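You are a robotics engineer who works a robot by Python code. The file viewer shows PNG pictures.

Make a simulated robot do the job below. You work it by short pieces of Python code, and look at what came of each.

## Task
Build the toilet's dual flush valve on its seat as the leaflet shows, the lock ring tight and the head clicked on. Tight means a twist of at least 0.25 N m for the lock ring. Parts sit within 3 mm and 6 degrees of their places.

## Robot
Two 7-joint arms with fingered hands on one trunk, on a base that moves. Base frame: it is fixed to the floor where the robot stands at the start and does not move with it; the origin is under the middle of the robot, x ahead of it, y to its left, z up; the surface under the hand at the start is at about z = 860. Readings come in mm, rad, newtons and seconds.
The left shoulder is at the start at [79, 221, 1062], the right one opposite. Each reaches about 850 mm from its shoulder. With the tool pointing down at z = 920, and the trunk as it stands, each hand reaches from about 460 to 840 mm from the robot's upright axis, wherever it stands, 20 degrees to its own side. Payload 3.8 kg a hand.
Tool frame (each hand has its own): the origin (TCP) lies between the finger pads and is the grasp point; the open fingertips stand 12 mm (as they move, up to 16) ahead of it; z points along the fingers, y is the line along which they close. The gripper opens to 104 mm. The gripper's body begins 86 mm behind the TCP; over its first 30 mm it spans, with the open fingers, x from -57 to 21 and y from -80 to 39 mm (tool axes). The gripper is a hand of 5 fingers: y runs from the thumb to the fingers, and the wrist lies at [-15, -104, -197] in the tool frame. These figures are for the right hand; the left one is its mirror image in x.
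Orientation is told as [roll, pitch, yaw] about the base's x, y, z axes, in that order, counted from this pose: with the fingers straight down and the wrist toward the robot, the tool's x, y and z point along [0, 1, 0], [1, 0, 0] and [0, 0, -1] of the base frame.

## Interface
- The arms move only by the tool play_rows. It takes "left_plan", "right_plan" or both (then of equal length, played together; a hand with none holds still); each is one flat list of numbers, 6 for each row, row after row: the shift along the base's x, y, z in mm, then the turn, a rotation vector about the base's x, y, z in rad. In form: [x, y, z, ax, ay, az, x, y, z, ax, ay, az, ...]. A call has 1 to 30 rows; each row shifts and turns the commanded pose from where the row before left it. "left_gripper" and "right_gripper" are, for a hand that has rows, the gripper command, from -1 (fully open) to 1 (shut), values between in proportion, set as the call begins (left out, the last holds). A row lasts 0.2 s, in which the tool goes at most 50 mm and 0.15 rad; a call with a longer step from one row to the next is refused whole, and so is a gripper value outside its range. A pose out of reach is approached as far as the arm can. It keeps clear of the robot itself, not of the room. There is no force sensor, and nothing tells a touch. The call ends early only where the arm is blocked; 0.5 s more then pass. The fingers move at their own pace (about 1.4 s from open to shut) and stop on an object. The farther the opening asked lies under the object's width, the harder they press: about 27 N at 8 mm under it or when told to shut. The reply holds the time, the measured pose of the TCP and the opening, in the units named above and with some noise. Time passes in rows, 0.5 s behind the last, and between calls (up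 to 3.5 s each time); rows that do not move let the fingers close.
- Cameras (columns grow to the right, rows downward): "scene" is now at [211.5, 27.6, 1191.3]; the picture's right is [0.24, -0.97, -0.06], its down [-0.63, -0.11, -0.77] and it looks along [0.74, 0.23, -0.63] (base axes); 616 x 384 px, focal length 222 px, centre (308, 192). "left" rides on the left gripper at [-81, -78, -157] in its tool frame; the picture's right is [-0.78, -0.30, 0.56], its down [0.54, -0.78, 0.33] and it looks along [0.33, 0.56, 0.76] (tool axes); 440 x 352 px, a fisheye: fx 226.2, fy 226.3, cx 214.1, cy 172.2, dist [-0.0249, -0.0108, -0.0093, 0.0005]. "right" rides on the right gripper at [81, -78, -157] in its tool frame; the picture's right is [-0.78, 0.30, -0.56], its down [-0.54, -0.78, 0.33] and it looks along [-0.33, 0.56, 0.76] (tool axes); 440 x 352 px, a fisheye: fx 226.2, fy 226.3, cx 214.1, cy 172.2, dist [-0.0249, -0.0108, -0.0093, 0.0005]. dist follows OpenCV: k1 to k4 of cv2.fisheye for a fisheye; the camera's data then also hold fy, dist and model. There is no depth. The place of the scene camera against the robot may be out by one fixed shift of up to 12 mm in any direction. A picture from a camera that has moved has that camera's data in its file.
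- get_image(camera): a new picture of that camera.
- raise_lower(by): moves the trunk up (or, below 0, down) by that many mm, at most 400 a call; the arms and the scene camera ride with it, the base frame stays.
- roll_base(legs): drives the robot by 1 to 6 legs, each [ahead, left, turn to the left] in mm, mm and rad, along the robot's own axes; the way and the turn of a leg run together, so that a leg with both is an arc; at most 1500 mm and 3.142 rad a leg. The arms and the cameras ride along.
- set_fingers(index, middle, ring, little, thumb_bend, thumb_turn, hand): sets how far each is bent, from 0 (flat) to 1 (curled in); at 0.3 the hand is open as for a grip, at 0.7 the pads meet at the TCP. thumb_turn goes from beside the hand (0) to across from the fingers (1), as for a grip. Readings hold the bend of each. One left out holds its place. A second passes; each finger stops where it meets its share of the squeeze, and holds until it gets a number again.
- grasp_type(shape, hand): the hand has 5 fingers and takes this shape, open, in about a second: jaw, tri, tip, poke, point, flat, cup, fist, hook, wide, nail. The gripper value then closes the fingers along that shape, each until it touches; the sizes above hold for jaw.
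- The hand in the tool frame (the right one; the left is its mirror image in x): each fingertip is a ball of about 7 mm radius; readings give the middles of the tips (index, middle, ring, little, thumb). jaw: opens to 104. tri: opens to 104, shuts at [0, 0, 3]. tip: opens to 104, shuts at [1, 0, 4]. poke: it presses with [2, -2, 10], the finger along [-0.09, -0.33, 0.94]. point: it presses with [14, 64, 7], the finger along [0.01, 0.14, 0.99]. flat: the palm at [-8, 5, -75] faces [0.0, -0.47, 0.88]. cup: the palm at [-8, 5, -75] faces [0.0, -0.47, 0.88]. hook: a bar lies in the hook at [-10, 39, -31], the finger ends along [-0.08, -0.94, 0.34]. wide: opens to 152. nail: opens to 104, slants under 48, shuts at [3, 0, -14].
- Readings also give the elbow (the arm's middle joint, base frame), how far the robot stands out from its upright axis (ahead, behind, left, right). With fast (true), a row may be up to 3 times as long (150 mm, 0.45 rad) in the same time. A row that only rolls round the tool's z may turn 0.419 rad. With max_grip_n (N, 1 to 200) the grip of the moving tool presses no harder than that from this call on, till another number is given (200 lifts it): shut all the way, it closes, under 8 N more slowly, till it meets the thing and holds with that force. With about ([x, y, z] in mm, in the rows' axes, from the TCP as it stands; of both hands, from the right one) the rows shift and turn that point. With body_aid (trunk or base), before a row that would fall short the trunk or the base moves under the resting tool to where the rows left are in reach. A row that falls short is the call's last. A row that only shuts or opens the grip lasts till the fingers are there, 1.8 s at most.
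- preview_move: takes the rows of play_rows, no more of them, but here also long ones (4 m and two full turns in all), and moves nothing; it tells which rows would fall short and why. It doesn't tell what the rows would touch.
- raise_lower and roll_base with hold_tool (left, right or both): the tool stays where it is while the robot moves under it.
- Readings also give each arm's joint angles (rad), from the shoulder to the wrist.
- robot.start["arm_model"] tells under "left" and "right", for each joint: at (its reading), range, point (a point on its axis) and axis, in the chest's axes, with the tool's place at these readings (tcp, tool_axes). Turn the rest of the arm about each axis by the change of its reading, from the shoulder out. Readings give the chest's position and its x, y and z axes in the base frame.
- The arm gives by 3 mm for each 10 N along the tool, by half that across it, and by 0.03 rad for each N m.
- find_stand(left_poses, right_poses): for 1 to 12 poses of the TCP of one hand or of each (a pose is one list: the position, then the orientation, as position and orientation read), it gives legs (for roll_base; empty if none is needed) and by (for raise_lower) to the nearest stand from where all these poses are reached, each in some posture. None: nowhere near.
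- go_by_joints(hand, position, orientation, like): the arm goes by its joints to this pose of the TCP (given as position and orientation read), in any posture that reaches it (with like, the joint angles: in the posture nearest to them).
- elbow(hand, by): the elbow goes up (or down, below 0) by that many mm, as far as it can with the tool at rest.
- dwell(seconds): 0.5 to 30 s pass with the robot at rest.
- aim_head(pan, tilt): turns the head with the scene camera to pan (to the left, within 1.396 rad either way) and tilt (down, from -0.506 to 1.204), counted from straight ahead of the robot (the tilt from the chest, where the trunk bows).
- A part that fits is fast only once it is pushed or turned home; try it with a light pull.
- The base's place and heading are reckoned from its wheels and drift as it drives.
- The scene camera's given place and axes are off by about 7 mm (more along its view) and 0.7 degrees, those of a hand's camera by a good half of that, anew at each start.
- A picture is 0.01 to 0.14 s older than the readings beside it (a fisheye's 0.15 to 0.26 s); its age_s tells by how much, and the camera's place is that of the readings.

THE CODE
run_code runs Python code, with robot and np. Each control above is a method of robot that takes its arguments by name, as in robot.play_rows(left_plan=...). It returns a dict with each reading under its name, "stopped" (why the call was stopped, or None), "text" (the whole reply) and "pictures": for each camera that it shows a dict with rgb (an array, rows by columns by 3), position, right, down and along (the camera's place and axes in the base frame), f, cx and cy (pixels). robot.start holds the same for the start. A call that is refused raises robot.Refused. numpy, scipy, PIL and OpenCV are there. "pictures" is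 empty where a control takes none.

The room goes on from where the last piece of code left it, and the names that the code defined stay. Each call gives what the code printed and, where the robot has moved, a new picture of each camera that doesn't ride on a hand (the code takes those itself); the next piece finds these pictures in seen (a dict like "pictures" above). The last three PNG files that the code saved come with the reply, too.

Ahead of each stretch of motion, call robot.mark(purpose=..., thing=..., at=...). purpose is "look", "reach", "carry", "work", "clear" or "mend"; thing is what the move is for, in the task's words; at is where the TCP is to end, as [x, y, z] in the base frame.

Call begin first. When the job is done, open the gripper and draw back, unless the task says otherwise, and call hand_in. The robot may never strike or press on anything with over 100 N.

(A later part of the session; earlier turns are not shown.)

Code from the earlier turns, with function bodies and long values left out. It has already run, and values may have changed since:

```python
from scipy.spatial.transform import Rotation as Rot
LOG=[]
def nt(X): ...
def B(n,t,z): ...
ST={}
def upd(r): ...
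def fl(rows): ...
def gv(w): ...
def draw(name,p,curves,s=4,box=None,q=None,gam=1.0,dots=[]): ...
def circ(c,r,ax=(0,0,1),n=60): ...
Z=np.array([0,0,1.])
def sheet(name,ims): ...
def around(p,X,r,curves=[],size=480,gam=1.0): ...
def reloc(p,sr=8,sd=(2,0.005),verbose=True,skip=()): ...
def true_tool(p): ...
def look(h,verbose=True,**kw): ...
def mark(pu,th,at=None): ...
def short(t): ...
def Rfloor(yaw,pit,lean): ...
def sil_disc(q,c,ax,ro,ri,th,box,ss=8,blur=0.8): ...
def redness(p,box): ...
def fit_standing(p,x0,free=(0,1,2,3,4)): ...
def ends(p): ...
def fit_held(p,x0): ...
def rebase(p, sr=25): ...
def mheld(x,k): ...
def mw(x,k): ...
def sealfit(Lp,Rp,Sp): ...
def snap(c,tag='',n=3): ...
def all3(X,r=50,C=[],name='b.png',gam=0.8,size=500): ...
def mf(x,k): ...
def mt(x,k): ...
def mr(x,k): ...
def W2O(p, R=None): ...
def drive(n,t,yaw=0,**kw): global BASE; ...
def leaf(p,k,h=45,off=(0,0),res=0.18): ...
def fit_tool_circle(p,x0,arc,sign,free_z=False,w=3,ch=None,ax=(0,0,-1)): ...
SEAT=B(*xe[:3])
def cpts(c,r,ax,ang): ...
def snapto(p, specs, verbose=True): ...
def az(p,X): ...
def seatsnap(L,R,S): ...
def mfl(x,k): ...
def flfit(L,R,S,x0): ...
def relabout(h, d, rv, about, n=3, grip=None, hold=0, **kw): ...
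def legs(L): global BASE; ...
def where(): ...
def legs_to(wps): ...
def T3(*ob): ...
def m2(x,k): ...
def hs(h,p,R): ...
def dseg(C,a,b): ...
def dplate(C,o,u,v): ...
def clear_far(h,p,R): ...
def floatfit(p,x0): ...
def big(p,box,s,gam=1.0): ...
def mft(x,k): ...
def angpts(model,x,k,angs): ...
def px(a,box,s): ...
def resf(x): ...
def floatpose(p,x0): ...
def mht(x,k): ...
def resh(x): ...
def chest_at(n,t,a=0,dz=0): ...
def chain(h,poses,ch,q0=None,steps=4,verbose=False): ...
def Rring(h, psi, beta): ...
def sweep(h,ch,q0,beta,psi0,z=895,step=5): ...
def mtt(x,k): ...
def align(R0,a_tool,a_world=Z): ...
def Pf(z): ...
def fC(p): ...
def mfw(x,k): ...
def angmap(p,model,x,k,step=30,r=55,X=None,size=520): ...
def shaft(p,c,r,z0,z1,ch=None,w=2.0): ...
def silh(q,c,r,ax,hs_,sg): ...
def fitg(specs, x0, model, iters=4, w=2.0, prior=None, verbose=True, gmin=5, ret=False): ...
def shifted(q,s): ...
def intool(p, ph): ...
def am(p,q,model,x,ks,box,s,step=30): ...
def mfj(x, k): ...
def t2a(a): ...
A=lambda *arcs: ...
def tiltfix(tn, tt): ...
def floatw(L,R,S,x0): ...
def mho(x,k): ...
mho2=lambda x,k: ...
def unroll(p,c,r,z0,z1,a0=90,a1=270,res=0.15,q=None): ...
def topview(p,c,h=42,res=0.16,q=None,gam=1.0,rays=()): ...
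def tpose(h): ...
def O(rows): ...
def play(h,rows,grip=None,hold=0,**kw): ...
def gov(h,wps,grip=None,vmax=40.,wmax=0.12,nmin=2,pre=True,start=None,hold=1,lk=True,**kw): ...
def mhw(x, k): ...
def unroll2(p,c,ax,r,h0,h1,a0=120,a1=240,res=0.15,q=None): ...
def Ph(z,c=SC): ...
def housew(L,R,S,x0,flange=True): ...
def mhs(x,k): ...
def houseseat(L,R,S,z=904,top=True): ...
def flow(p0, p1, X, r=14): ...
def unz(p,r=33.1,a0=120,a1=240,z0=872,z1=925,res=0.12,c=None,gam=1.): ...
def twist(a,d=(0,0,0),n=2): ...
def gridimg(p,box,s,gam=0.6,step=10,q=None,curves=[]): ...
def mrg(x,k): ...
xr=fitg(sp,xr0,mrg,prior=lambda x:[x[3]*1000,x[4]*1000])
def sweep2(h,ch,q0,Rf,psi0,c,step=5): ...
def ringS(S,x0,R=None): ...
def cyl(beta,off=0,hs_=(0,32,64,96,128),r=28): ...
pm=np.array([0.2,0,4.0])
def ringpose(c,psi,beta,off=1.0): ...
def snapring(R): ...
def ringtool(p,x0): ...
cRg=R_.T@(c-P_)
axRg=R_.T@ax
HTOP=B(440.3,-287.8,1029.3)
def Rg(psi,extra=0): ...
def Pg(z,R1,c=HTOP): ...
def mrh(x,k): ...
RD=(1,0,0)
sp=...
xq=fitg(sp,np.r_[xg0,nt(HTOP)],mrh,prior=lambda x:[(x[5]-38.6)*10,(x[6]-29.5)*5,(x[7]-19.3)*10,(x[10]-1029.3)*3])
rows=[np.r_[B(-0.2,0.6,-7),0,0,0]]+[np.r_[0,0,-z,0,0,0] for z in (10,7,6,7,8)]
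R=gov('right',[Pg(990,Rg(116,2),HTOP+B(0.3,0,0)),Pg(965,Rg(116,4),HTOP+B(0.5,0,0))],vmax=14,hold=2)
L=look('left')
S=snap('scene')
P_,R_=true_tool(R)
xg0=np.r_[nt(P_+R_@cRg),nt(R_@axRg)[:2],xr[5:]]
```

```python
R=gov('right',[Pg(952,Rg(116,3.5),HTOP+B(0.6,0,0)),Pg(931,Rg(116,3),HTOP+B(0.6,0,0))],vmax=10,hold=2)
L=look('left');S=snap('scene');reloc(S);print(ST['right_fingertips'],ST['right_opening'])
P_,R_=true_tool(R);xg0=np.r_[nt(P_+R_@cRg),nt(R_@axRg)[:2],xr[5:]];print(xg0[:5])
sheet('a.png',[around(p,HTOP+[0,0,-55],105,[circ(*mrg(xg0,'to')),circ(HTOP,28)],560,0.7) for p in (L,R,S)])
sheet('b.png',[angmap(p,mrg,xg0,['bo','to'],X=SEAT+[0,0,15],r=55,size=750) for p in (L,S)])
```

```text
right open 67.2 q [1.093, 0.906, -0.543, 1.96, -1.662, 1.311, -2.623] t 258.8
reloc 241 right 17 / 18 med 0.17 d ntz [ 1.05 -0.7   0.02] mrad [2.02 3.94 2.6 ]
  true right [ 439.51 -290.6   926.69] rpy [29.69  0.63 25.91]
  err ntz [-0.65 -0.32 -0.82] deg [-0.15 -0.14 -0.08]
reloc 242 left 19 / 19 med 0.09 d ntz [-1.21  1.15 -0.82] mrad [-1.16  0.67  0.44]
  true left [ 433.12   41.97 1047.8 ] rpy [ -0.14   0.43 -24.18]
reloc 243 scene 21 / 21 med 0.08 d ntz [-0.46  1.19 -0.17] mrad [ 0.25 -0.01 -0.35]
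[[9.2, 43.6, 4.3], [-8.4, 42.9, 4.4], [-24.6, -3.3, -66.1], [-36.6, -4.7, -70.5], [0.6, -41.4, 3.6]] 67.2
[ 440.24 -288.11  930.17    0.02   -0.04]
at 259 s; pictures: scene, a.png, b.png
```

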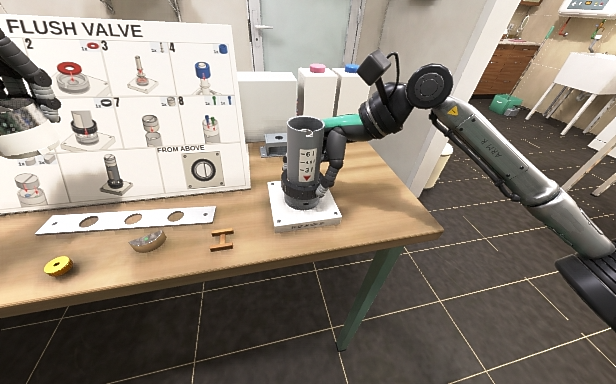

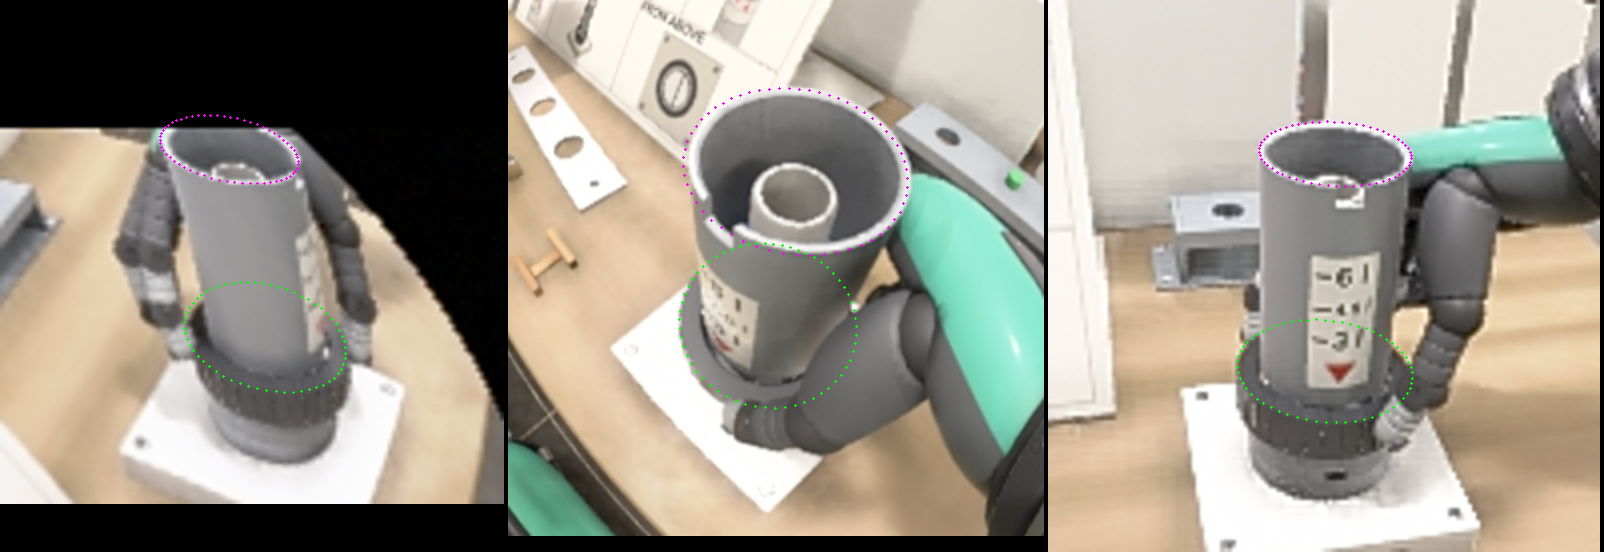

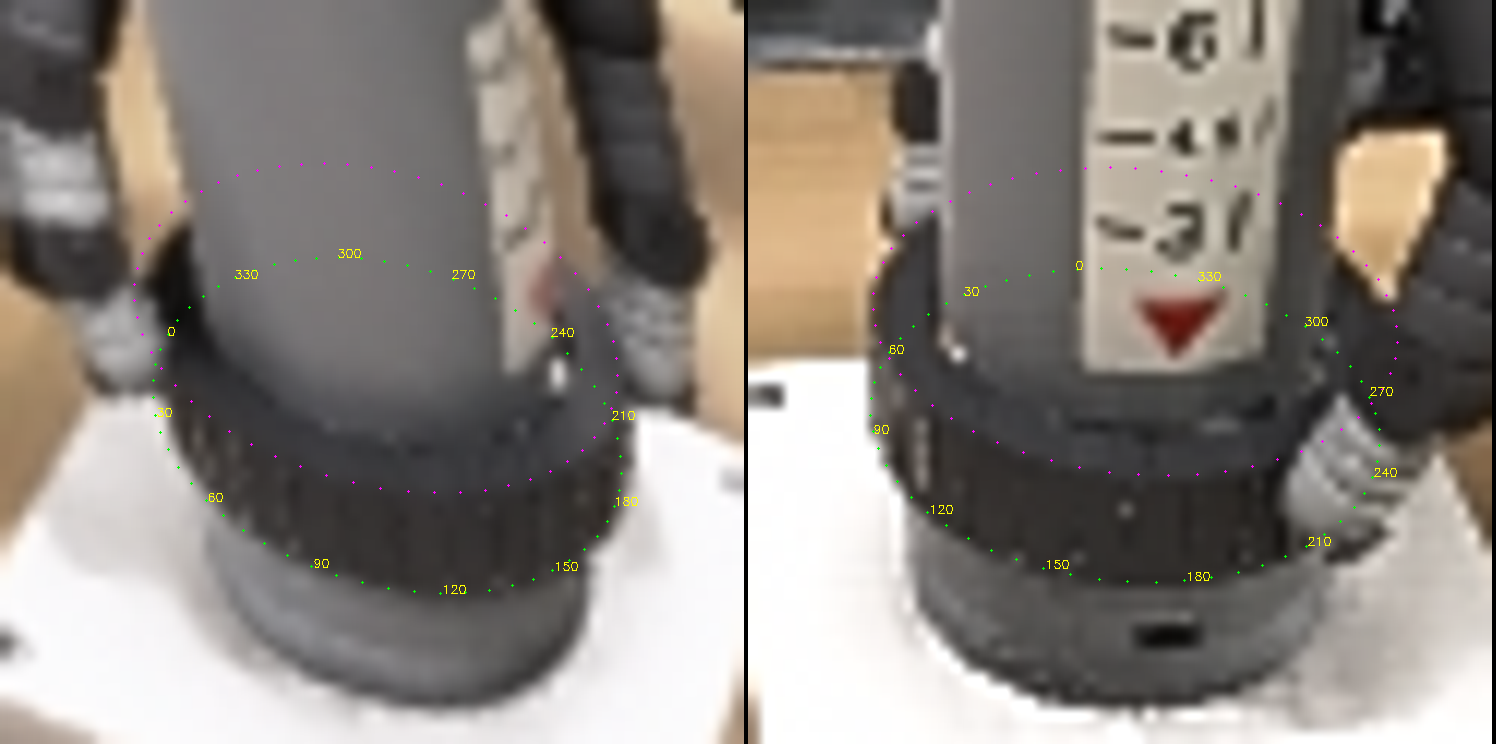

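```python
def ringseat(L,S,x0,la=(35,175),sa=(95,205),v=True):
    sp=[(L,'bo',dict(arc=la,sign=1)),(L,'to',dict(arc=(max(la[0],60),min(la[1],180)),sign=-1,ch=(0,0,1))),(S,'bo',dict(arc=sa,sign=1)),(S,'to',dict(arc=(sa[0]+5,sa[1]-5),sign=-1,ch=(0,0,1))),(S,'bo',dict(side=(-1,1,17),sign=1)),(L,'sb',dict(arc=(50,170),sign=1)),(S,'sb',dict(arc=(105,220),sign=1))]
    m=lambda x,k:(B(x[8],x[9],879.7),33.1,Z) if k=='sb' else mrg(x,k)
    x=fitg(sp,np.r_[x0[:8],440.2,-287.6],m,gmin=2,prior=lambda x:[(x[5]-38.6)*10,(x[6]-29.5)*5,(x[7]-19.3)*10],verbose=v)
    print('ring top z %.1f'%x[2],'offset',x[:2]-x[8:10],'skirt offset',x[:2]-19.3*x[3:5]-x[8:10],'tilt',np.degrees(x[3:5]));return x
xq=ringseat(L,S,xg0)
sheet('a.png',[draw(None,R,[circ(B(440.3,-287.8,z),28,n=120) for z in (985,1000,1015)],5,(170,90,330,250),None,0.7)])
```

```text
fit [ 438.43 -287.74  930.01    0.05   -0.06   38.59   29.5    19.32  440.31 -287.41] l:bo(28,-0.01,0.24) l:to(21,+0.09,0.21) s:bo(22,-0.00,0.13) s:to(17,+0.08,0.22) s:bo|(8,-0.13,0.13) l:sb(24,-0.07,0.13) s:sb(23,-0.01,0.12)
ring top z 930.0 offset [-1.88 -0.33] skirt offset [-2.81  0.91] tilt [ 2.76 -3.67]
at 259 s; pictures: a.png
```

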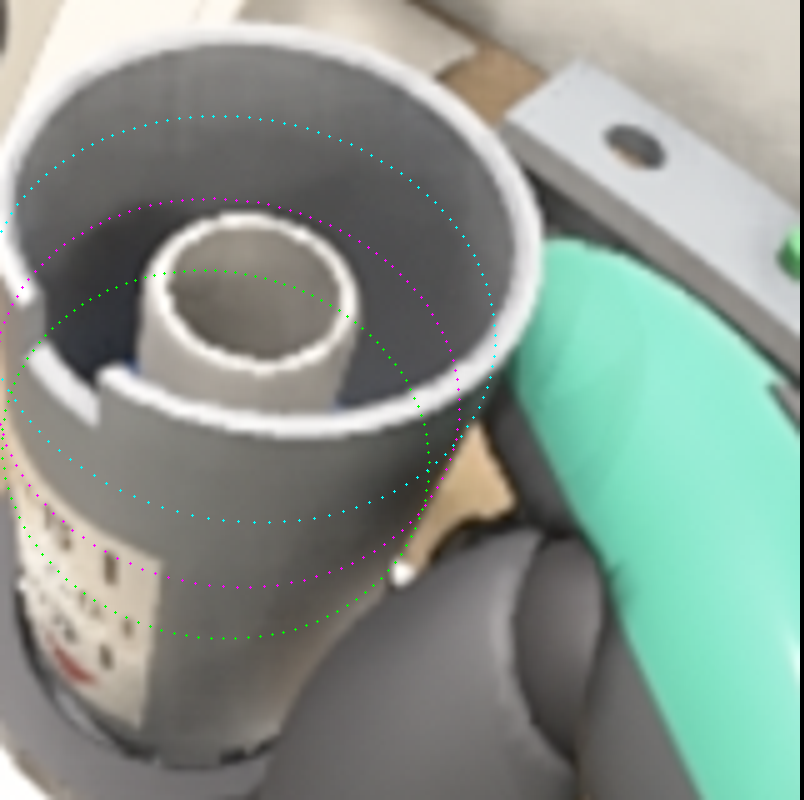

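```python
def adj(h,pic,point,d,rv,n=2,hold=2,more=(),**kw):
    P_,_=true_tool(pic);ab=np.array(point)-P_;rv=np.array(rv,float);dd=np.array(d)+ab-Rot.from_rotvec(rv).apply(ab)
    return play(h,[np.r_[dd/n,rv/n]]*n+[np.r_[m,0,0,0] for m in more],hold=hold,**kw)
adj('right',R,B(*xq[:3]),B(2.1,0.1,-3.5),tiltfix(1.8,-2.4))
R=look('right');L=look('left');S=snap('scene');reloc(S);print(ST['right_fingertips'],ST['right_opening'])
xq=ringseat(L,S,np.r_[440.4,-287.6,926.5,0.02,-0.02,xr[5:]])
sheet('b.png',[angmap(p,mrg,xq,['bo','to'],step=360,X=SEAT+[0,0,15],r=55,size=750) for p in (L,S)])
```

```text
reloc 244 right 15 / 18 med 0.16 d ntz [-0.59  0.04  0.1 ] mrad [-0.61  3.1  -2.13]
  true right [ 440.91 -289.64  923.93] rpy [27.11 -0.19 25.72]
reloc 245 left 19 / 19 med 0.1 d ntz [-1.25  1.05 -0.78] mrad [-0.99  0.67  0.32]
  true left [ 432.9    41.86 1047.97] rpy [ -0.12   0.43 -24.19]
reloc 246 scene 21 / 21 med 0.07 d ntz [-0.43  1.38 -0.15] mrad [ 0.13 -0.06 -0.73]
[[9.2, 43.6, 4.3], [-8.4, 42.9, 4.4], [-24.6, -3.3, -66.1], [-36.6, -4.7, -70.5], [0.6, -41.4, 3.6]] 67.5
 fit [ 440.68 -286.21  927.52   -0.     -0.04   38.6    29.5    19.31  440.34 -287.31] l:bo(28,+0.06,0.18) l:to(18,+0.00,0.25) s:bo(22,-0.12,0.25) s:to(18,+0.12,0.13) s:bo|(8,-0.13,0.13) l:sb(24,-0.00,0.12) s:sb(23,-0.00,0.13)
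ring top z 927.5 offset [0.34 1.1 ] skirt offset [0.4  1.88] tilt [-0.16 -2.32]
at 260 s; pictures: scene, b.png
```

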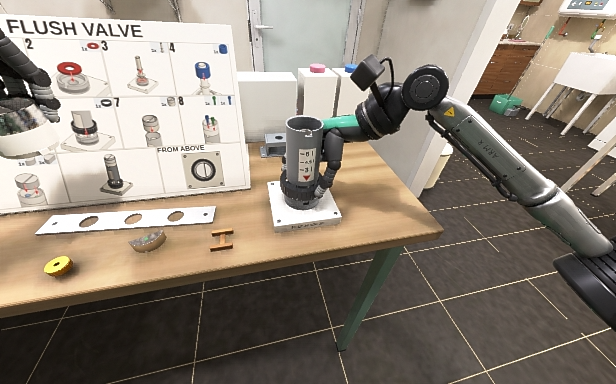

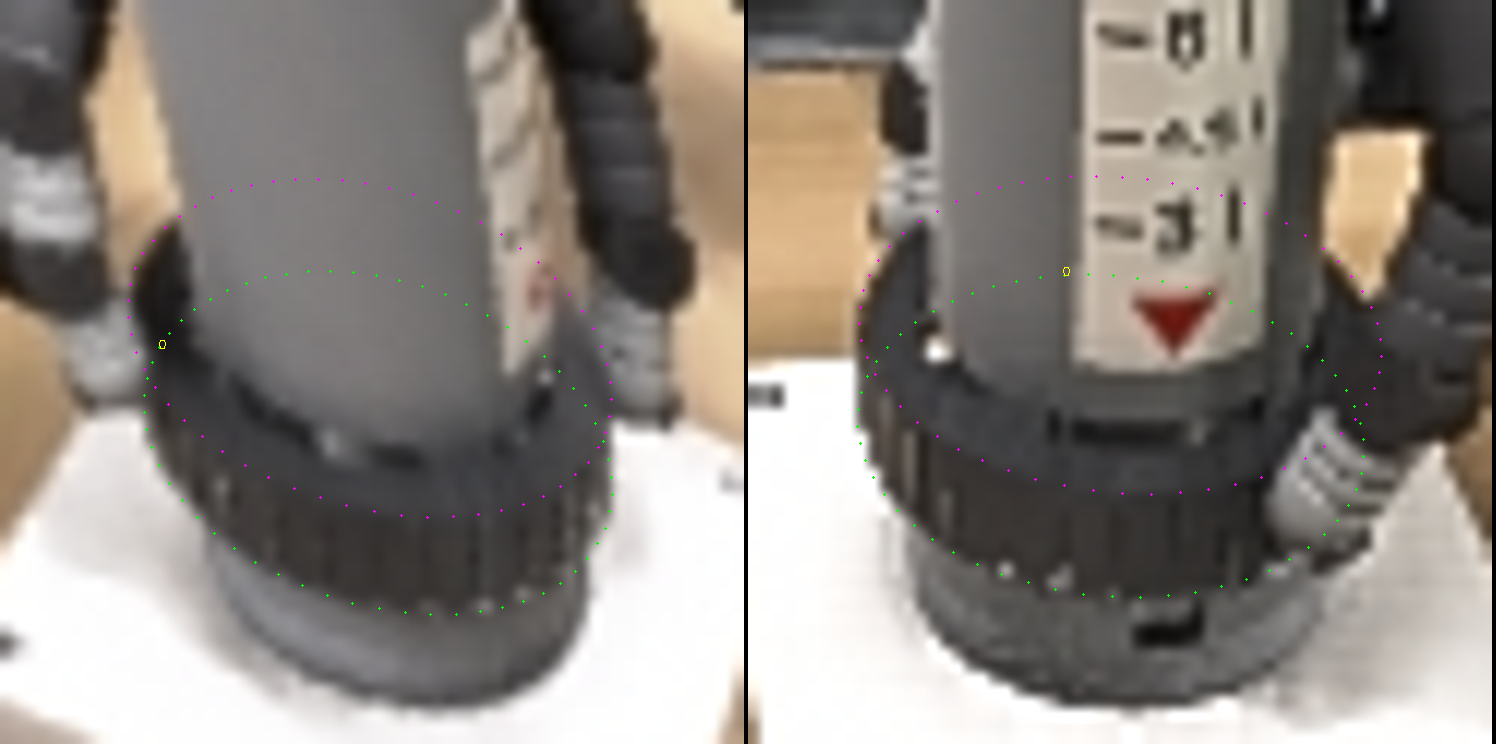

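```python
play('right',[np.r_[B(-0.3,-1.7,-1),0,0,0]]+[np.r_[0,0,-z,0,0,0] for z in (2.5,3,3,2.5)],hold=2)
R=look('right');L=look('left');S=snap('scene');reloc(S);print(ST['right_fingertips'],ST['right_opening'])
xq=ringseat(L,S,np.r_[440.4,-287.6,916,0,-0.02,xr[5:]])
sheet('b.png',[angmap(p,mrg,xq,['bo','to'],step=360,X=SEAT+[0,0,15],r=55,size=750) for p in (L,S)])
sheet('a.png',[around(p,HTOP+[0,0,-55],105,[circ(HTOP,28)],560,0.7) for p in (L,R,S)])
```

```text
reloc 247 right 15 / 17 med 0.26 d ntz [ 1.12 -0.57 -0.51] mrad [1.56 3.87 0.99]
  true right [ 441.58 -290.95  913.65] rpy [27.18  0.01 25.93]
reloc 248 left 19 / 19 med 0.1 d ntz [-1.37  0.95 -0.78] mrad [-0.75  0.23  0.52]
  true left [ 432.6    41.89 1048.15] rpy [ -0.1    0.39 -24.18]
reloc 249 scene 21 / 21 med 0.06 d ntz [-0.5   1.35 -0.29] mrad [ 0.05 -0.37 -0.68]
[[9.2, 43.6, 4.3], [-8.4, 42.9, 4.4], [-24.6, -3.3, -66.1], [-36.6, -4.7, -70.5], [0.8, -42.0, 2.5]] 67.6
 fit [ 439.87 -287.83  917.01    0.01   -0.01   38.59   29.5    19.32  440.14 -287.45] l:bo(22,-0.02,0.24) l:to(18,+0.08,0.15) s:bo(18,-0.09,0.36) s:to(18,+0.03,0.19) s:bo|(8,-0.00,0.13) l:sb(24,-0.00,0.12) s:sb(23,-0.00,0.13)
ring top z 917.0 offset [-0.27 -0.37] skirt offset [-0.55 -0.11] tilt [ 0.83 -0.76]
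at 261 s; pictures: scene, b.png, a.png
```

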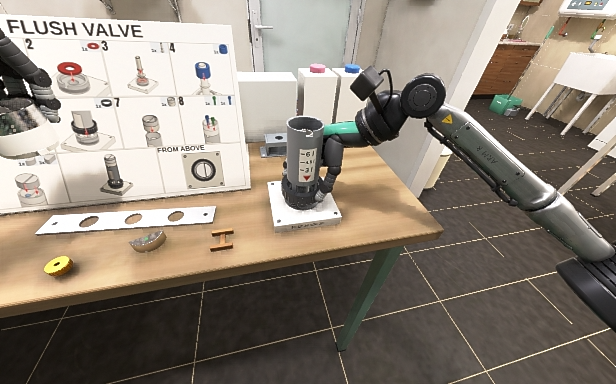

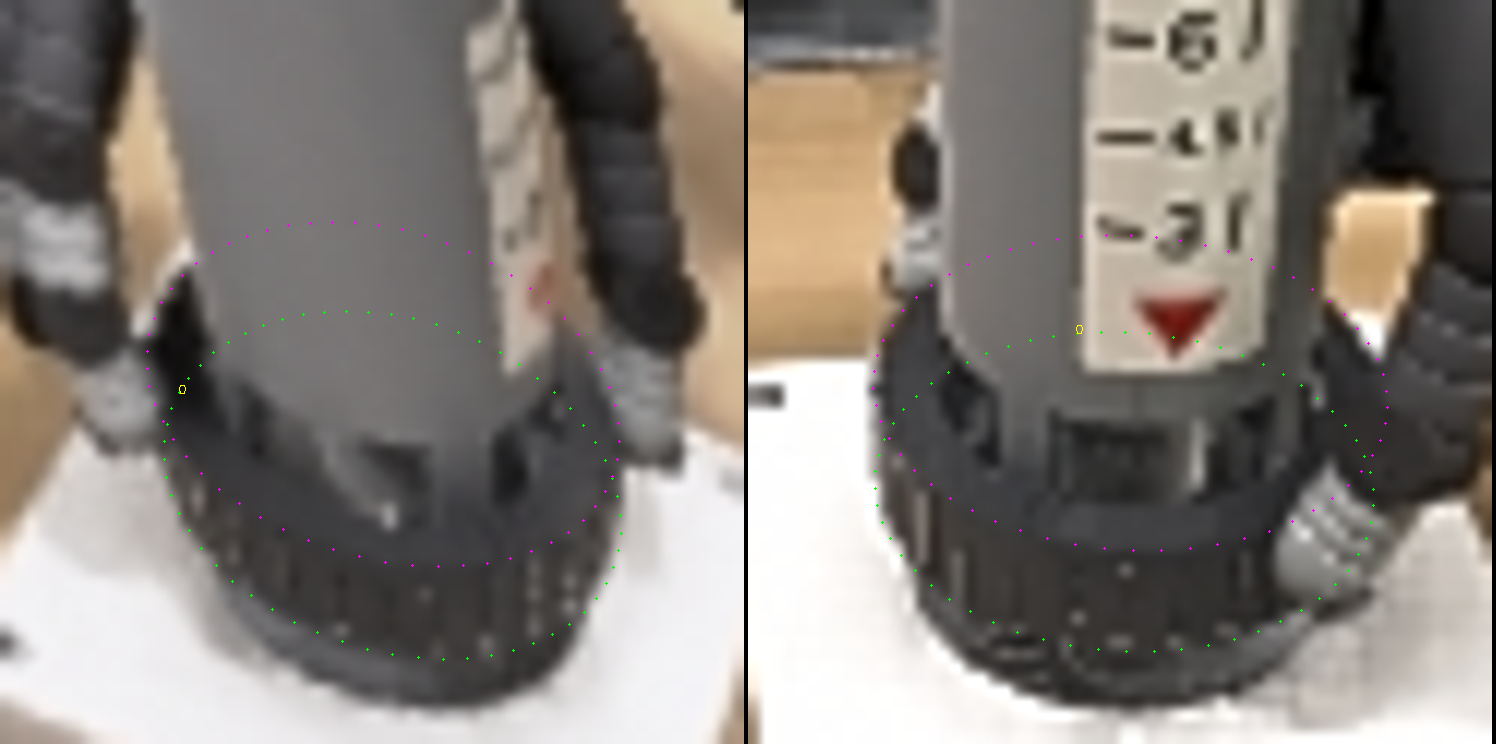

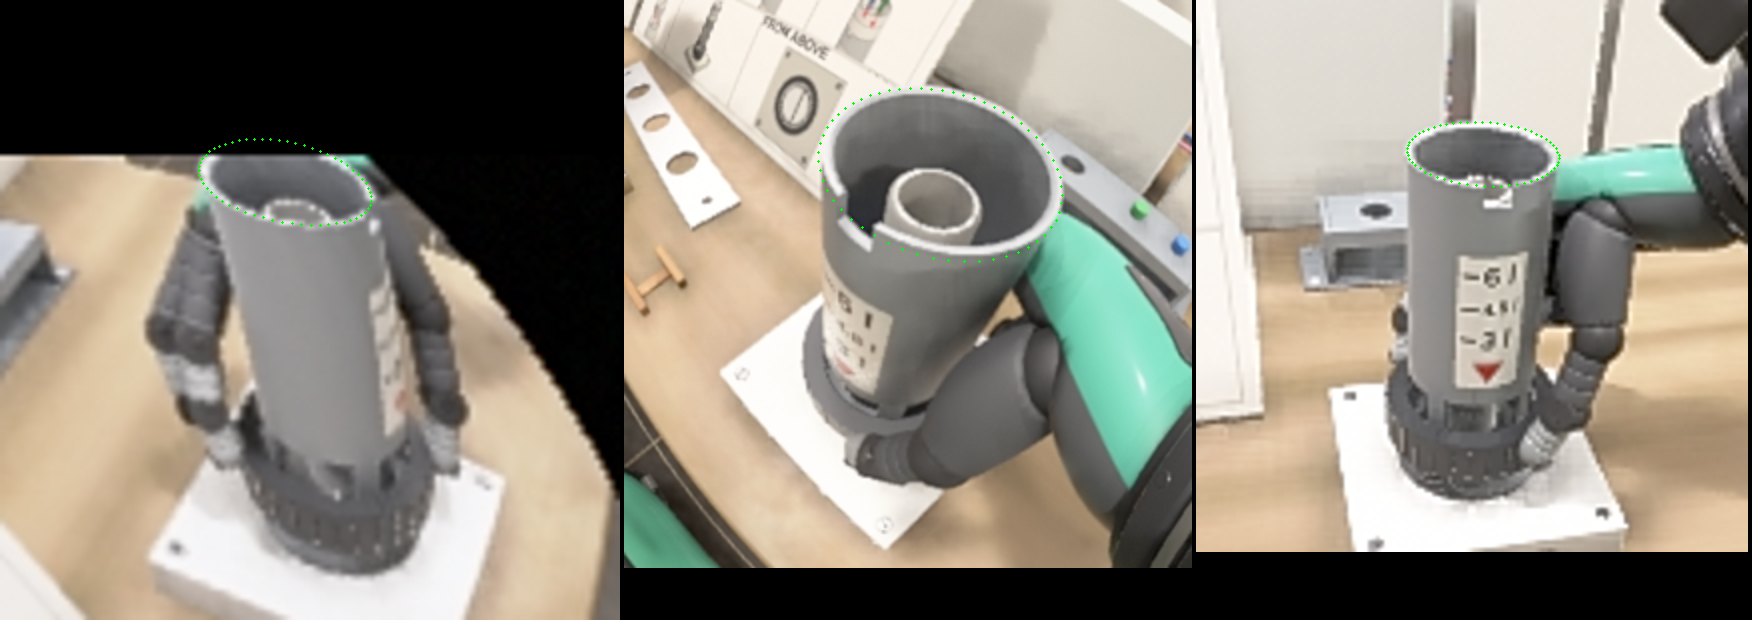

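```python
mark('work','lock ring',B(440,-288,908))
Sp,Lp=S,L
play('right',[np.r_[B(0,-0.2,-1.5),0,0,0]]*2,hold=2)
R=look('right');L=look('left');S=snap('scene');reloc(S);print(ST['right_fingertips'],ST['right_opening'])
xq=ringseat(L,S,np.r_[440.4,-287.6,915,0,-0.02,xr[5:]])
print('ring',flow(Sp,S,B(440-36,-275,912),12),'|',flow(Lp,L,B(430,-252,912),12))
sheet('b.png',[angmap(p,mrg,xq,['bo','to'],step=360,X=SEAT+[0,0,15],r=55,size=750) for p in (L,S)])
```

```text
reloc 250 right 14 / 16 med 0.22 d ntz [-0.02  0.62 -0.71] mrad [1.03 4.29 3.91]
  true right [ 442.4  -291.39  912.47] rpy [27.2  -0.23 26.06]
reloc 251 left 19 / 19 med 0.09 d ntz [-0.55  0.16 -1.26] mrad [-0.24  0.84  0.16]
  true left [ 431.91   41.72 1048.51] rpy [ -0.08   0.38 -24.2 ]
reloc 252 scene 21 / 21 med 0.05 d ntz [-0.45  1.48  0.08] mrad [-0.42  0.19 -0.87]
[[9.2, 43.6, 4.3], [-8.4, 42.1, 3.0], [-24.6, -3.3, -66.1], [-36.6, -4.7, -70.5], [2.6, -41.3, 3.0]] 67.4
 fit [ 439.64 -287.32  917.41    0.02   -0.01   38.6    29.5    19.31  440.26 -287.42] l:bo(23,-0.10,0.23) l:to(18,+0.01,0.13) s:bo(18,+0.21,0.28) s:to(19,+0.03,0.24) s:bo|(8,-0.07,0.13) l:sb(24,-0.01,0.12) s:sb(23,+0.00,0.12)
ring top z 917.4 offset [-0.62  0.1 ] skirt offset [-0.99  0.38] tilt [ 1.1  -0.84]
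ring right 0.4, up -0.0 (ncc 0.78) | right -0.2, up 0.3 (ncc 0.86)
at 262 s; pictures: scene, b.png
```

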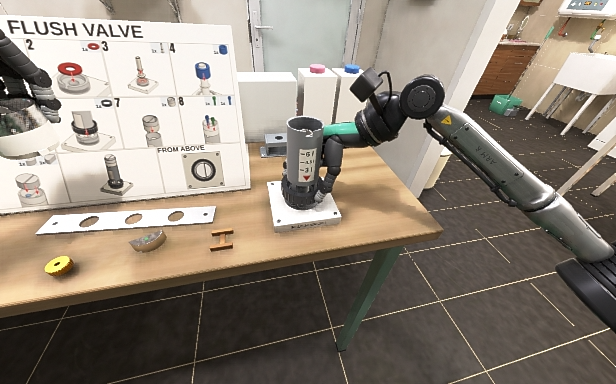

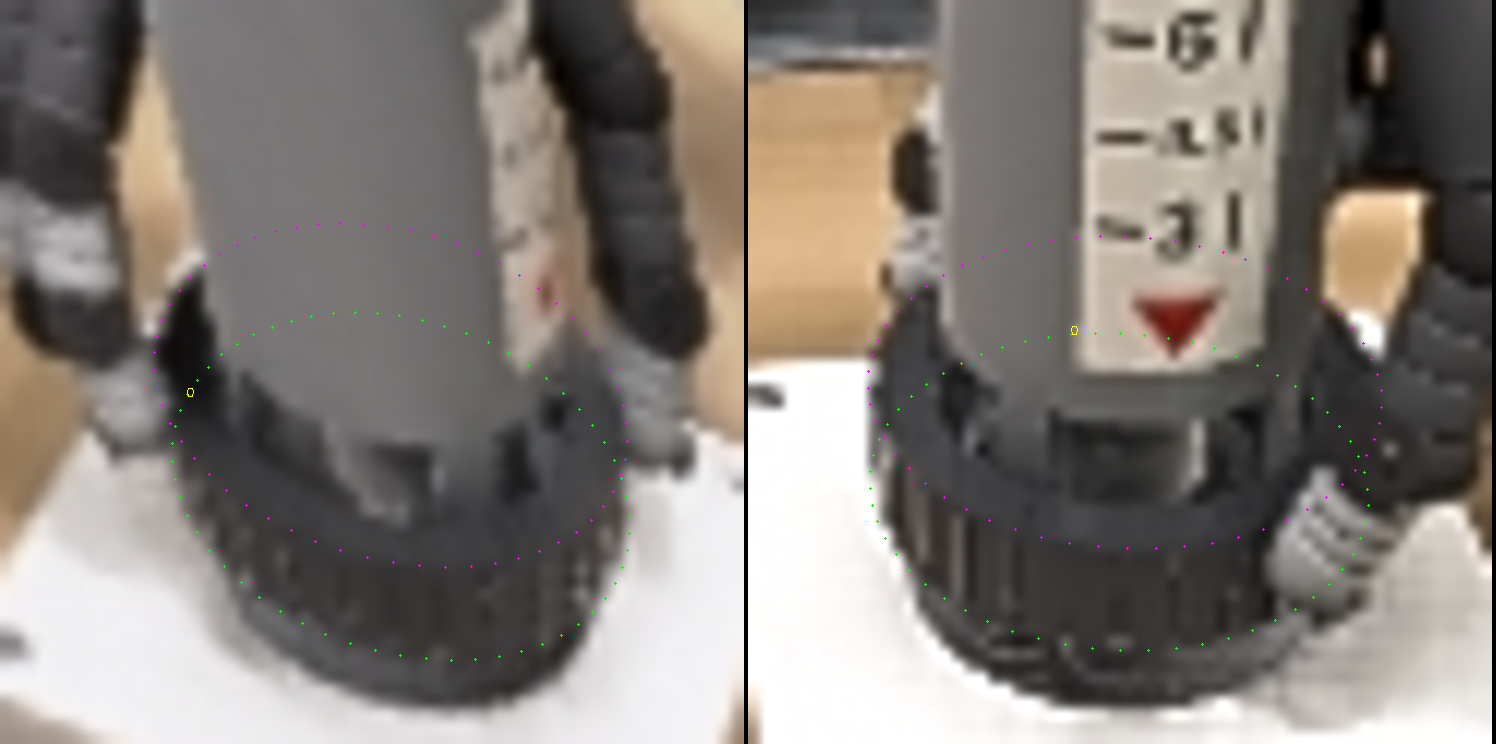

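```python
AX=B(440.3,-287.6,0)
def arc_rows(P_,deg,dz=0,wmax=0.14,n=None):
    N=n or max(2,int(np.ceil(abs(np.radians(deg))/wmax+1.2)));w=np.minimum(1,np.minimum(np.arange(N)+0.8,N-np.arange(N)-0.2)/1.8);w/=w.sum()
    p=np.array(P_,float);c=np.r_[AX[:2],p[2]];rows=[]
    for f in w:
        rv=Z*np.radians(deg)*f;p2=c+Rot.from_rotvec(rv).apply(p-c);rows.append(np.r_[p2-p+[0,0,dz*f],rv]);p=p2
    return np.array(rows)
P_,R_=true_tool(R)
for a in (-70,-90,-110,-130):
    rows=arc_rows(P_,a,-0.6);print(a,len(rows),np.abs(rows[:,5]).max().round(3),robot.preview_move(right_plan=fl(O(rows)))['text'].split('\n')[0][:250])
```

```text
-70 10 0.137 every row is in reach
-90 13 0.132 every row is in reach
-110 15 0.138 every row is in reach
-130 18 0.134 every row is in reach
at 262 s; pictures: scene
```

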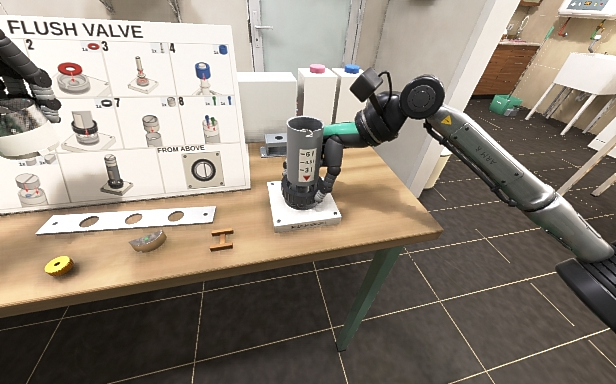

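```python
play('right',arc_rows(P_,-100,-0.5),hold=2)
R=look('right');L=look('left');S=snap('scene');reloc(S);print(ST['right_fingertips'],ST['right_opening'],ST['right_joint angles'])
P_,R_=true_tool(R);print(nt(P_+R_@cRg))
sheet('a.png',[around(p,HTOP+[0,0,-70],115,[circ(HTOP,28),circ(B(440.3,-287.6,917),38.6)],560,0.7) for p in (L,R,S)])
```

```text
reloc 253 right 4 / 4 med 0.12 d ntz [0.59 0.14 0.43] mrad [1.44 0.76 0.15]
  true right [ 436.77 -287.95  913.15] rpy [ 27.12   0.02 -73.8 ]
reloc 254 left 18 / 18 med 0.09 d ntz [-1.02  0.8   0.03] mrad [-1.41 -0.71 -0.07]
  true left [ 432.57   42.89 1047.96] rpy [ -0.13   0.35 -24.18]
reloc 255 scene 21 / 21 med 0.07 d ntz [-0.3   1.35  0.3 ] mrad [-0.43  0.74 -0.57]
[[9.4, 42.6, 3.9], [-8.3, 42.5, 3.9], [-24.6, -3.3, -66.1], [-36.6, -4.7, -70.5], [0.4, -41.8, 2.6]] 69.3 [1.977, 0.634, -1.613, 2.122, -2.1, 2.007, -0.335]
[ 439.24 -289.01  916.57]
at 266 s; pictures: scene, a.png
```

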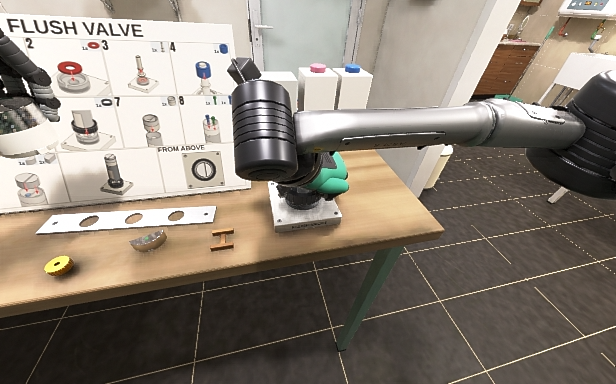

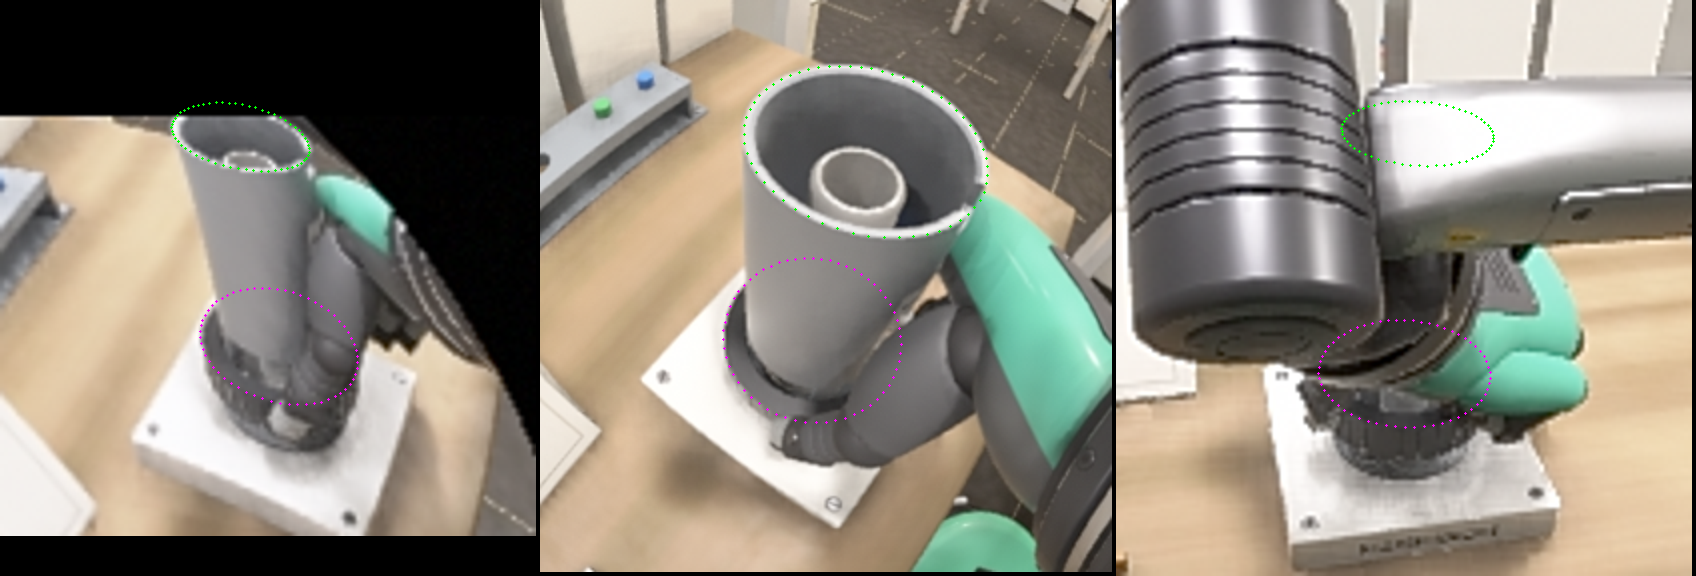

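```python
def ringz(L,S,z0,la=(35,175),sa=(95,205),v=False):
    # the ring's height with its axis held on the seat's
    m=lambda x,k:(B(x[1],x[2],879.7),33.1,Z) if k=='sb' else (B(x[3],x[4],x[0]-(19.3 if k=='bo' else 0)),38.6,Z)
    sp=[]
    if L is not None: sp+=[(L,'to',dict(arc=la,sign=-1,ch=(0,0,1))),(L,'sb',dict(arc=(60,170),sign=1))]
    if S is not None: sp+=[(S,'to',dict(arc=sa,sign=-1,ch=(0,0,1))),(S,'sb',dict(arc=(115,210),sign=1)),(S,'bo',dict(side=(-1,1,17),sign=1))]
    return fitg(sp,[z0,440.2,-287.5,440.2,-287.5],m,gmin=2,prior=lambda x:np.r_[(x[1:3]-[440.2,-287.5])*5,(x[3:]-x[1:3])*10],verbose=v)[0]
sheet('a.png',[unroll2(p,B(440.3,-287.6,0),Z,38.6,880,935,20,200,0.16) for p in (LOG[251],L)])
def prevrows(h,rows):
    out=[]
    return robot.preview_move(**{h+'_plan':fl(O(rows))})['text'].split('\n')[0][:300]
def swing(P0,R0,psi0,psi1,b0,b1,z1,off1=0,N=None,fast=False,back=0):
    # from the present pose round the axis to psi1, easing the slant, the height and the offset on the way
    lim=0.3 if fast else 0.14
    N=N or int(np.ceil(abs(np.radians(psi1-psi0))/lim+1.5));w=np.minimum(1,np.minimum(np.arange(N)+0.8,N-np.arange(N)-0.2)/1.8);u=np.cumsum(w)/w.sum()
    Pn0,Rn0=ringpose(np.r_[AX[:2],z1],psi0,b0,off1);dP=P0-Pn0;dR=Rot.from_matrix(R0@Rn0.T).as_rotvec();rows=[];p,Rr=P0,R0
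    for f in u:
        g=min(1,f*2.2);g=g*g*(3-2*g);psi=psi0+(psi1-psi0)*f;Pn,Rn=ringpose(np.r_[AX[:2],z1],psi,b0+(b1-b0)*g,off1+back*np.sin(np.pi*f))
        Rz=Rot.from_rotvec(Z*np.radians(psi-psi0));Pn=Pn+(1-g)*Rz.apply(dP);Rn=Rot.from_rotvec((1-g)*Rz.apply(dR)).as_matrix()@Rn
        rows.append(np.r_[Pn-p,Rot.from_matrix(Rn@Rr.T).as_rotvec()]);p,Rr=Pn,Rn
    return np.array(rows),(p,Rr)
def psibeta(R_):
    z=nt(R_[:,2]);return np.degrees(np.arctan2(z[1],z[0])),np.degrees(np.arccos(-z[2]))
P_,R_=true_tool(R);ps,be_=psibeta(R_);print(ps,be_)
for b1 in (36,42):
  for p1 in (120,126):
    rows,end=swing(P_,R_,ps,p1,be_,b1,907.5);print(b1,p1,len(rows),np.linalg.norm(rows[:,3:],axis=1).max().round(3),prevrows('right',rows))
    for a in (-140,-160):
        r2=np.vstack([[np.r_[rows[:,:3].sum(0)*f,0,0,0] for f in (0,)],rows,arc_rows(end[0],a,n=29-len(rows))]);print('   ',a,prevrows('right',r2))
```

```text
16.249027930718185 27.118722745536978
36 120 15 0.136 every row is in reach
    -140 every row is in reach
    -160 every row is in reach
36 126 16 0.133 every row is in reach
    -140 every row is in reach
    -160 every row is in reach
42 120 15 0.144 every row is in reach
    -140 every row is in reach
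    -160 every row is in reach
42 126 16 0.141 every row is in reach
    -140 every row is in reach
    -160 every row is in reach
at 266 s; pictures: scene, a.png
```

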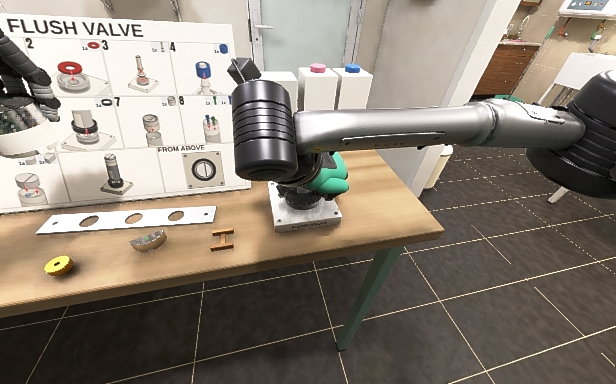

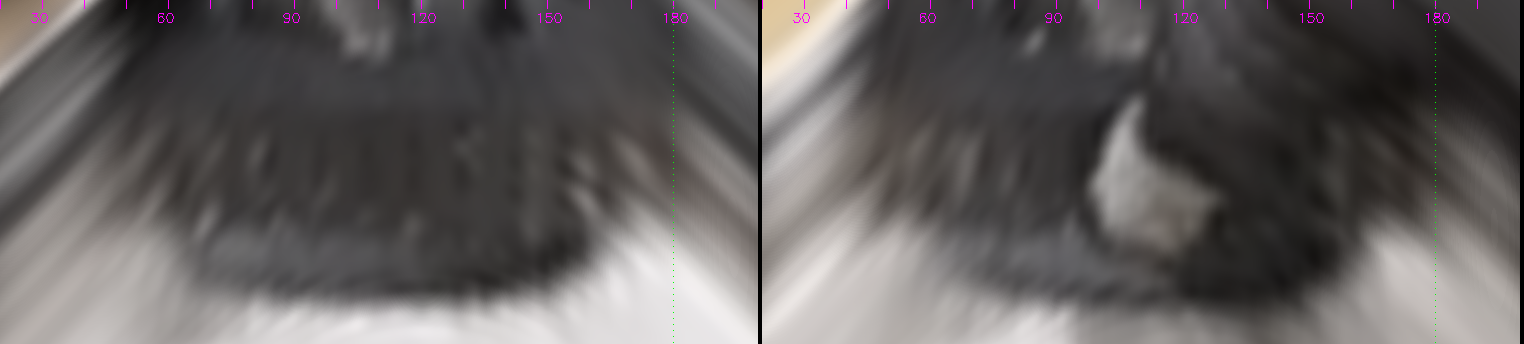

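```python
play('right',[np.zeros(6)],grip=gv(94))
rows,end=swing(P_,R_,ps,122,be_,40,907.5,off1=0.5)
play('right',rows,hold=1)
R=look('right');L=look('left');S=snap('scene');reloc(S);print(ST['right_fingertips'],ST['right_opening'],ST['right_joint angles'])
P_,R_=true_tool(R);print('err',nt(P_-end[0]),psibeta(R_))
xq=ringseat(L,S,np.r_[440.4,-287.6,916,0,0,xr[5:]]);print(ringz(L,S,916,(60,170),(100,200)),ringz(LOG[251],LOG[252],916,(60,170),(100,200)))
T=np.array(ST['right_fingertips']);print([nt(P_+R_@t-B(*xq[:3])).round(1) for t in T])
sheet('b.png',[angmap(p,mrg,xq,['bo','to'],step=360,X=SEAT+[0,0,15],r=70,size=750) for p in (L,S)])
```

```text
reloc 256 right 12 / 13 med 0.17 d ntz [ 2.26  0.82 -0.92] mrad [-2.69  3.69 -0.57]
  true right [ 442.25 -289.92  906.9 ] rpy [39.66  0.31 31.57]
reloc 257 left 18 / 18 med 0.06 d ntz [-0.36  0.41 -1.34] mrad [-0.93 -1.23  0.56]
  true left [ 433.04   41.69 1048.13] rpy [ -0.08   0.38 -24.18]
reloc 258 scene 21 / 21 med 0.05 d ntz [-0.49  1.53  0.02] mrad [-0.41  0.23 -1.09]
[[9.2, 54.2, 4.2], [-9.2, 54.1, 3.8], [-24.9, -7.2, -55.0], [-36.3, -9.2, -61.8], [-0.2, -54.9, 3.0]] 93.4 [1.829, 1.148, -1.583, 1.826, -0.972, 0.834, -3.0]
err [ 0.25  0.41 -3.53] (np.float64(121.9431636513195), np.float64(39.658108530484725))
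 fit [ 440.13 -288.    916.82    0.01    0.     38.59   29.5    19.3   440.13 -287.36] l:bo(22,+0.07,0.27) l:to(19,-0.01,0.25) s:bo(18,-0.05,0.31) s:to(18,-0.02,0.15) s:bo|(8,-0.22,0.53) l:sb(24,-0.00,0.12) s:sb(23,+0.00,0.12)
ring top z 916.8 offset [ 0.   -0.64] skirt offset [-0.13 -0.65] tilt [0.4  0.06]
917.2343331592579 917.8831099849311
[array([43.2, 34.8, -7.6]), array([ 50.6,  22.4, -19. ]), array([ 24.5, -51.9,  16.6]), array([ 29.7, -64.1,  14.6]), array([-45.6, -29.2, -12. ])]
at 271 s; pictures: scene, b.png
```

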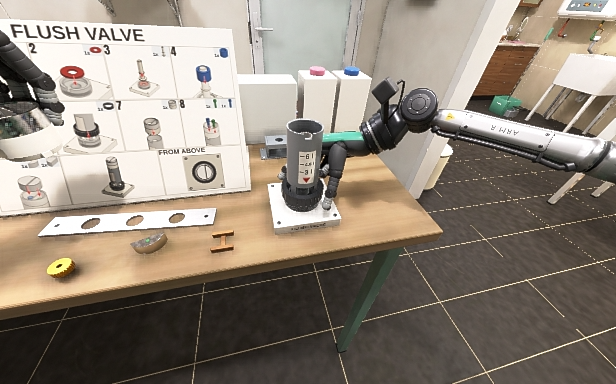

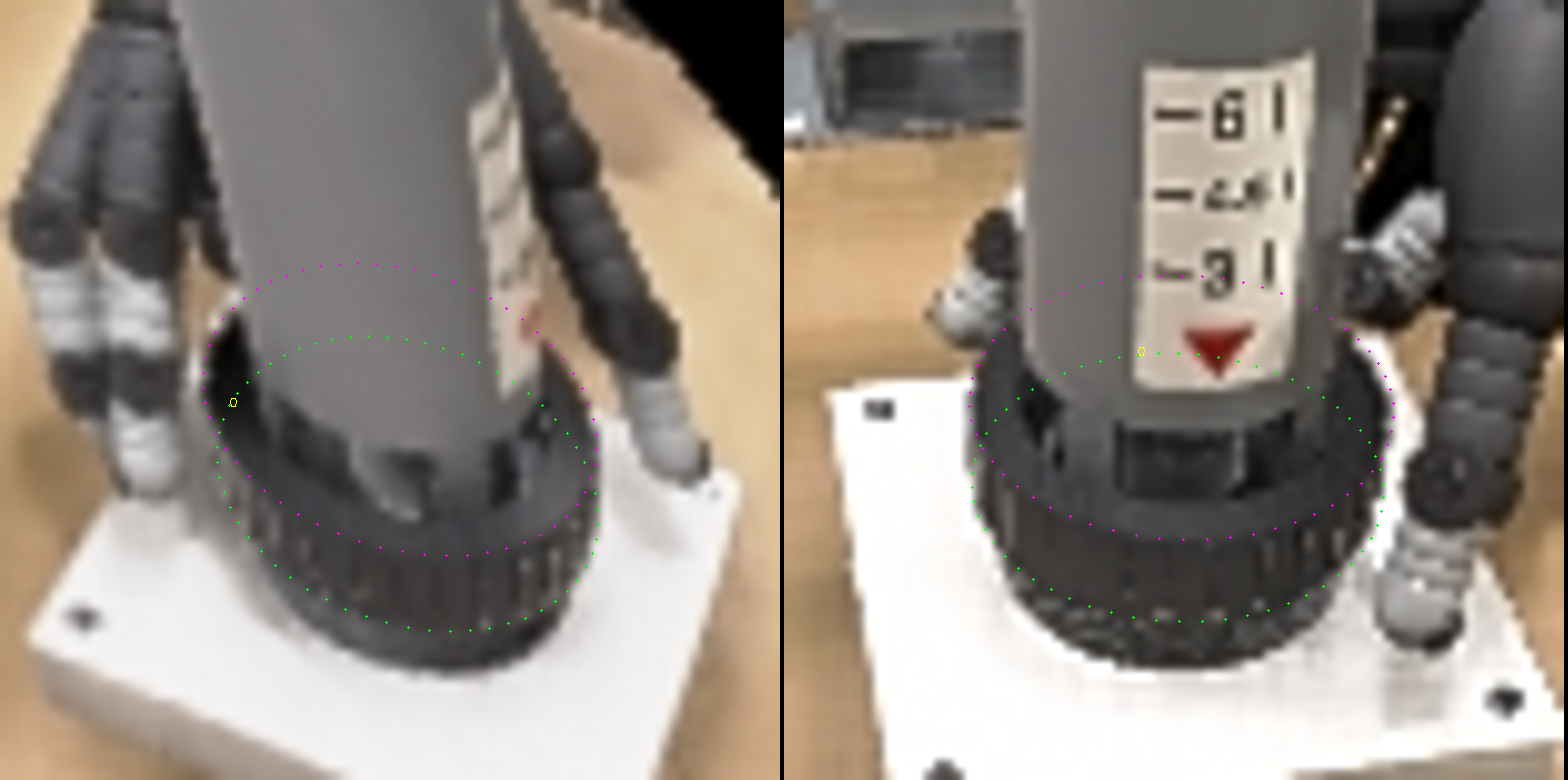

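```python
def stroke(P_,deg,dz,force=15,lift=0):
    if abs(lift)>0.8: play('right',[np.r_[0,0,lift,0,0,0]]);P_=P_+[0,0,lift]
    upd(robot.play_rows(right_plan=[0]*6,right_gripper=1.0,max_grip_n=force));print('gripped',ST['right_opening'],ST['right_fingertips'][:2],ST['right_fingertips'][4],ST['clock'])
    rows=arc_rows(P_,deg,dz);t=prevrows('right',rows)
    if 'every row' not in t: print(t);return
    play('right',rows,hold=1);print('turned',ST['right_opening'],ST['right_fingertips'][:2],ST['right_fingertips'][4],ST['right_joint angles'],ST['clock'])
Pa,Ra_=P_.copy(),R_.copy()
stroke(P_,-140,-2.0,lift=3.5)
R=look('right');L=look('left');S=snap('scene');reloc(S)
P_,R_=true_tool(R);print('psi,beta',psibeta(R_),'pinch',nt(P_+R_@pm))
sheet('a.png',[around(p,HTOP+[0,0,-70],125,[circ(HTOP,28),circ(B(440.3,-287.6,916),38.6)],560,0.7) for p in (L,R,S)])
```

```text
gripped 70.9 [[9.0, 44.9, 3.7], [-9.9, 43.0, 4.1]] [-0.6, -41.1, 3.3] 273.2
turned 68.5 [[8.9, 42.4, 3.7], [-8.1, 42.2, 3.5]] [-0.9, -42.5, 2.8] [2.26, 0.288, -1.969, 1.864, -1.681, 2.016, 0.421] 277.5
reloc 259 right 5 / 5 med 0.14 d ntz [ 0.68 -0.24  0.23] mrad [-1.16  3.19 13.86]
  true right [ 436.92 -286.66  910.9 ] rpy [  40.26    0.2  -107.64]
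reloc 260 left 17 / 18 med 0.08 d ntz [-0.16  1.14 -0.71] mrad [0.26 0.62 1.98]
  true left [ 433.87   42.75 1048.07] rpy [ -0.14   0.38 -24.15]
reloc 261 scene 12 / 12 med 0.09 d ntz [-0.09  1.03  0.25] mrad [ 0.02  1.04 -0.16]
psi,beta (np.float64(-17.410044569848917), np.float64(40.262814003141365)) pinch [ 439.53 -287.49  907.98]
at 278 s; pictures: scene, a.png
```

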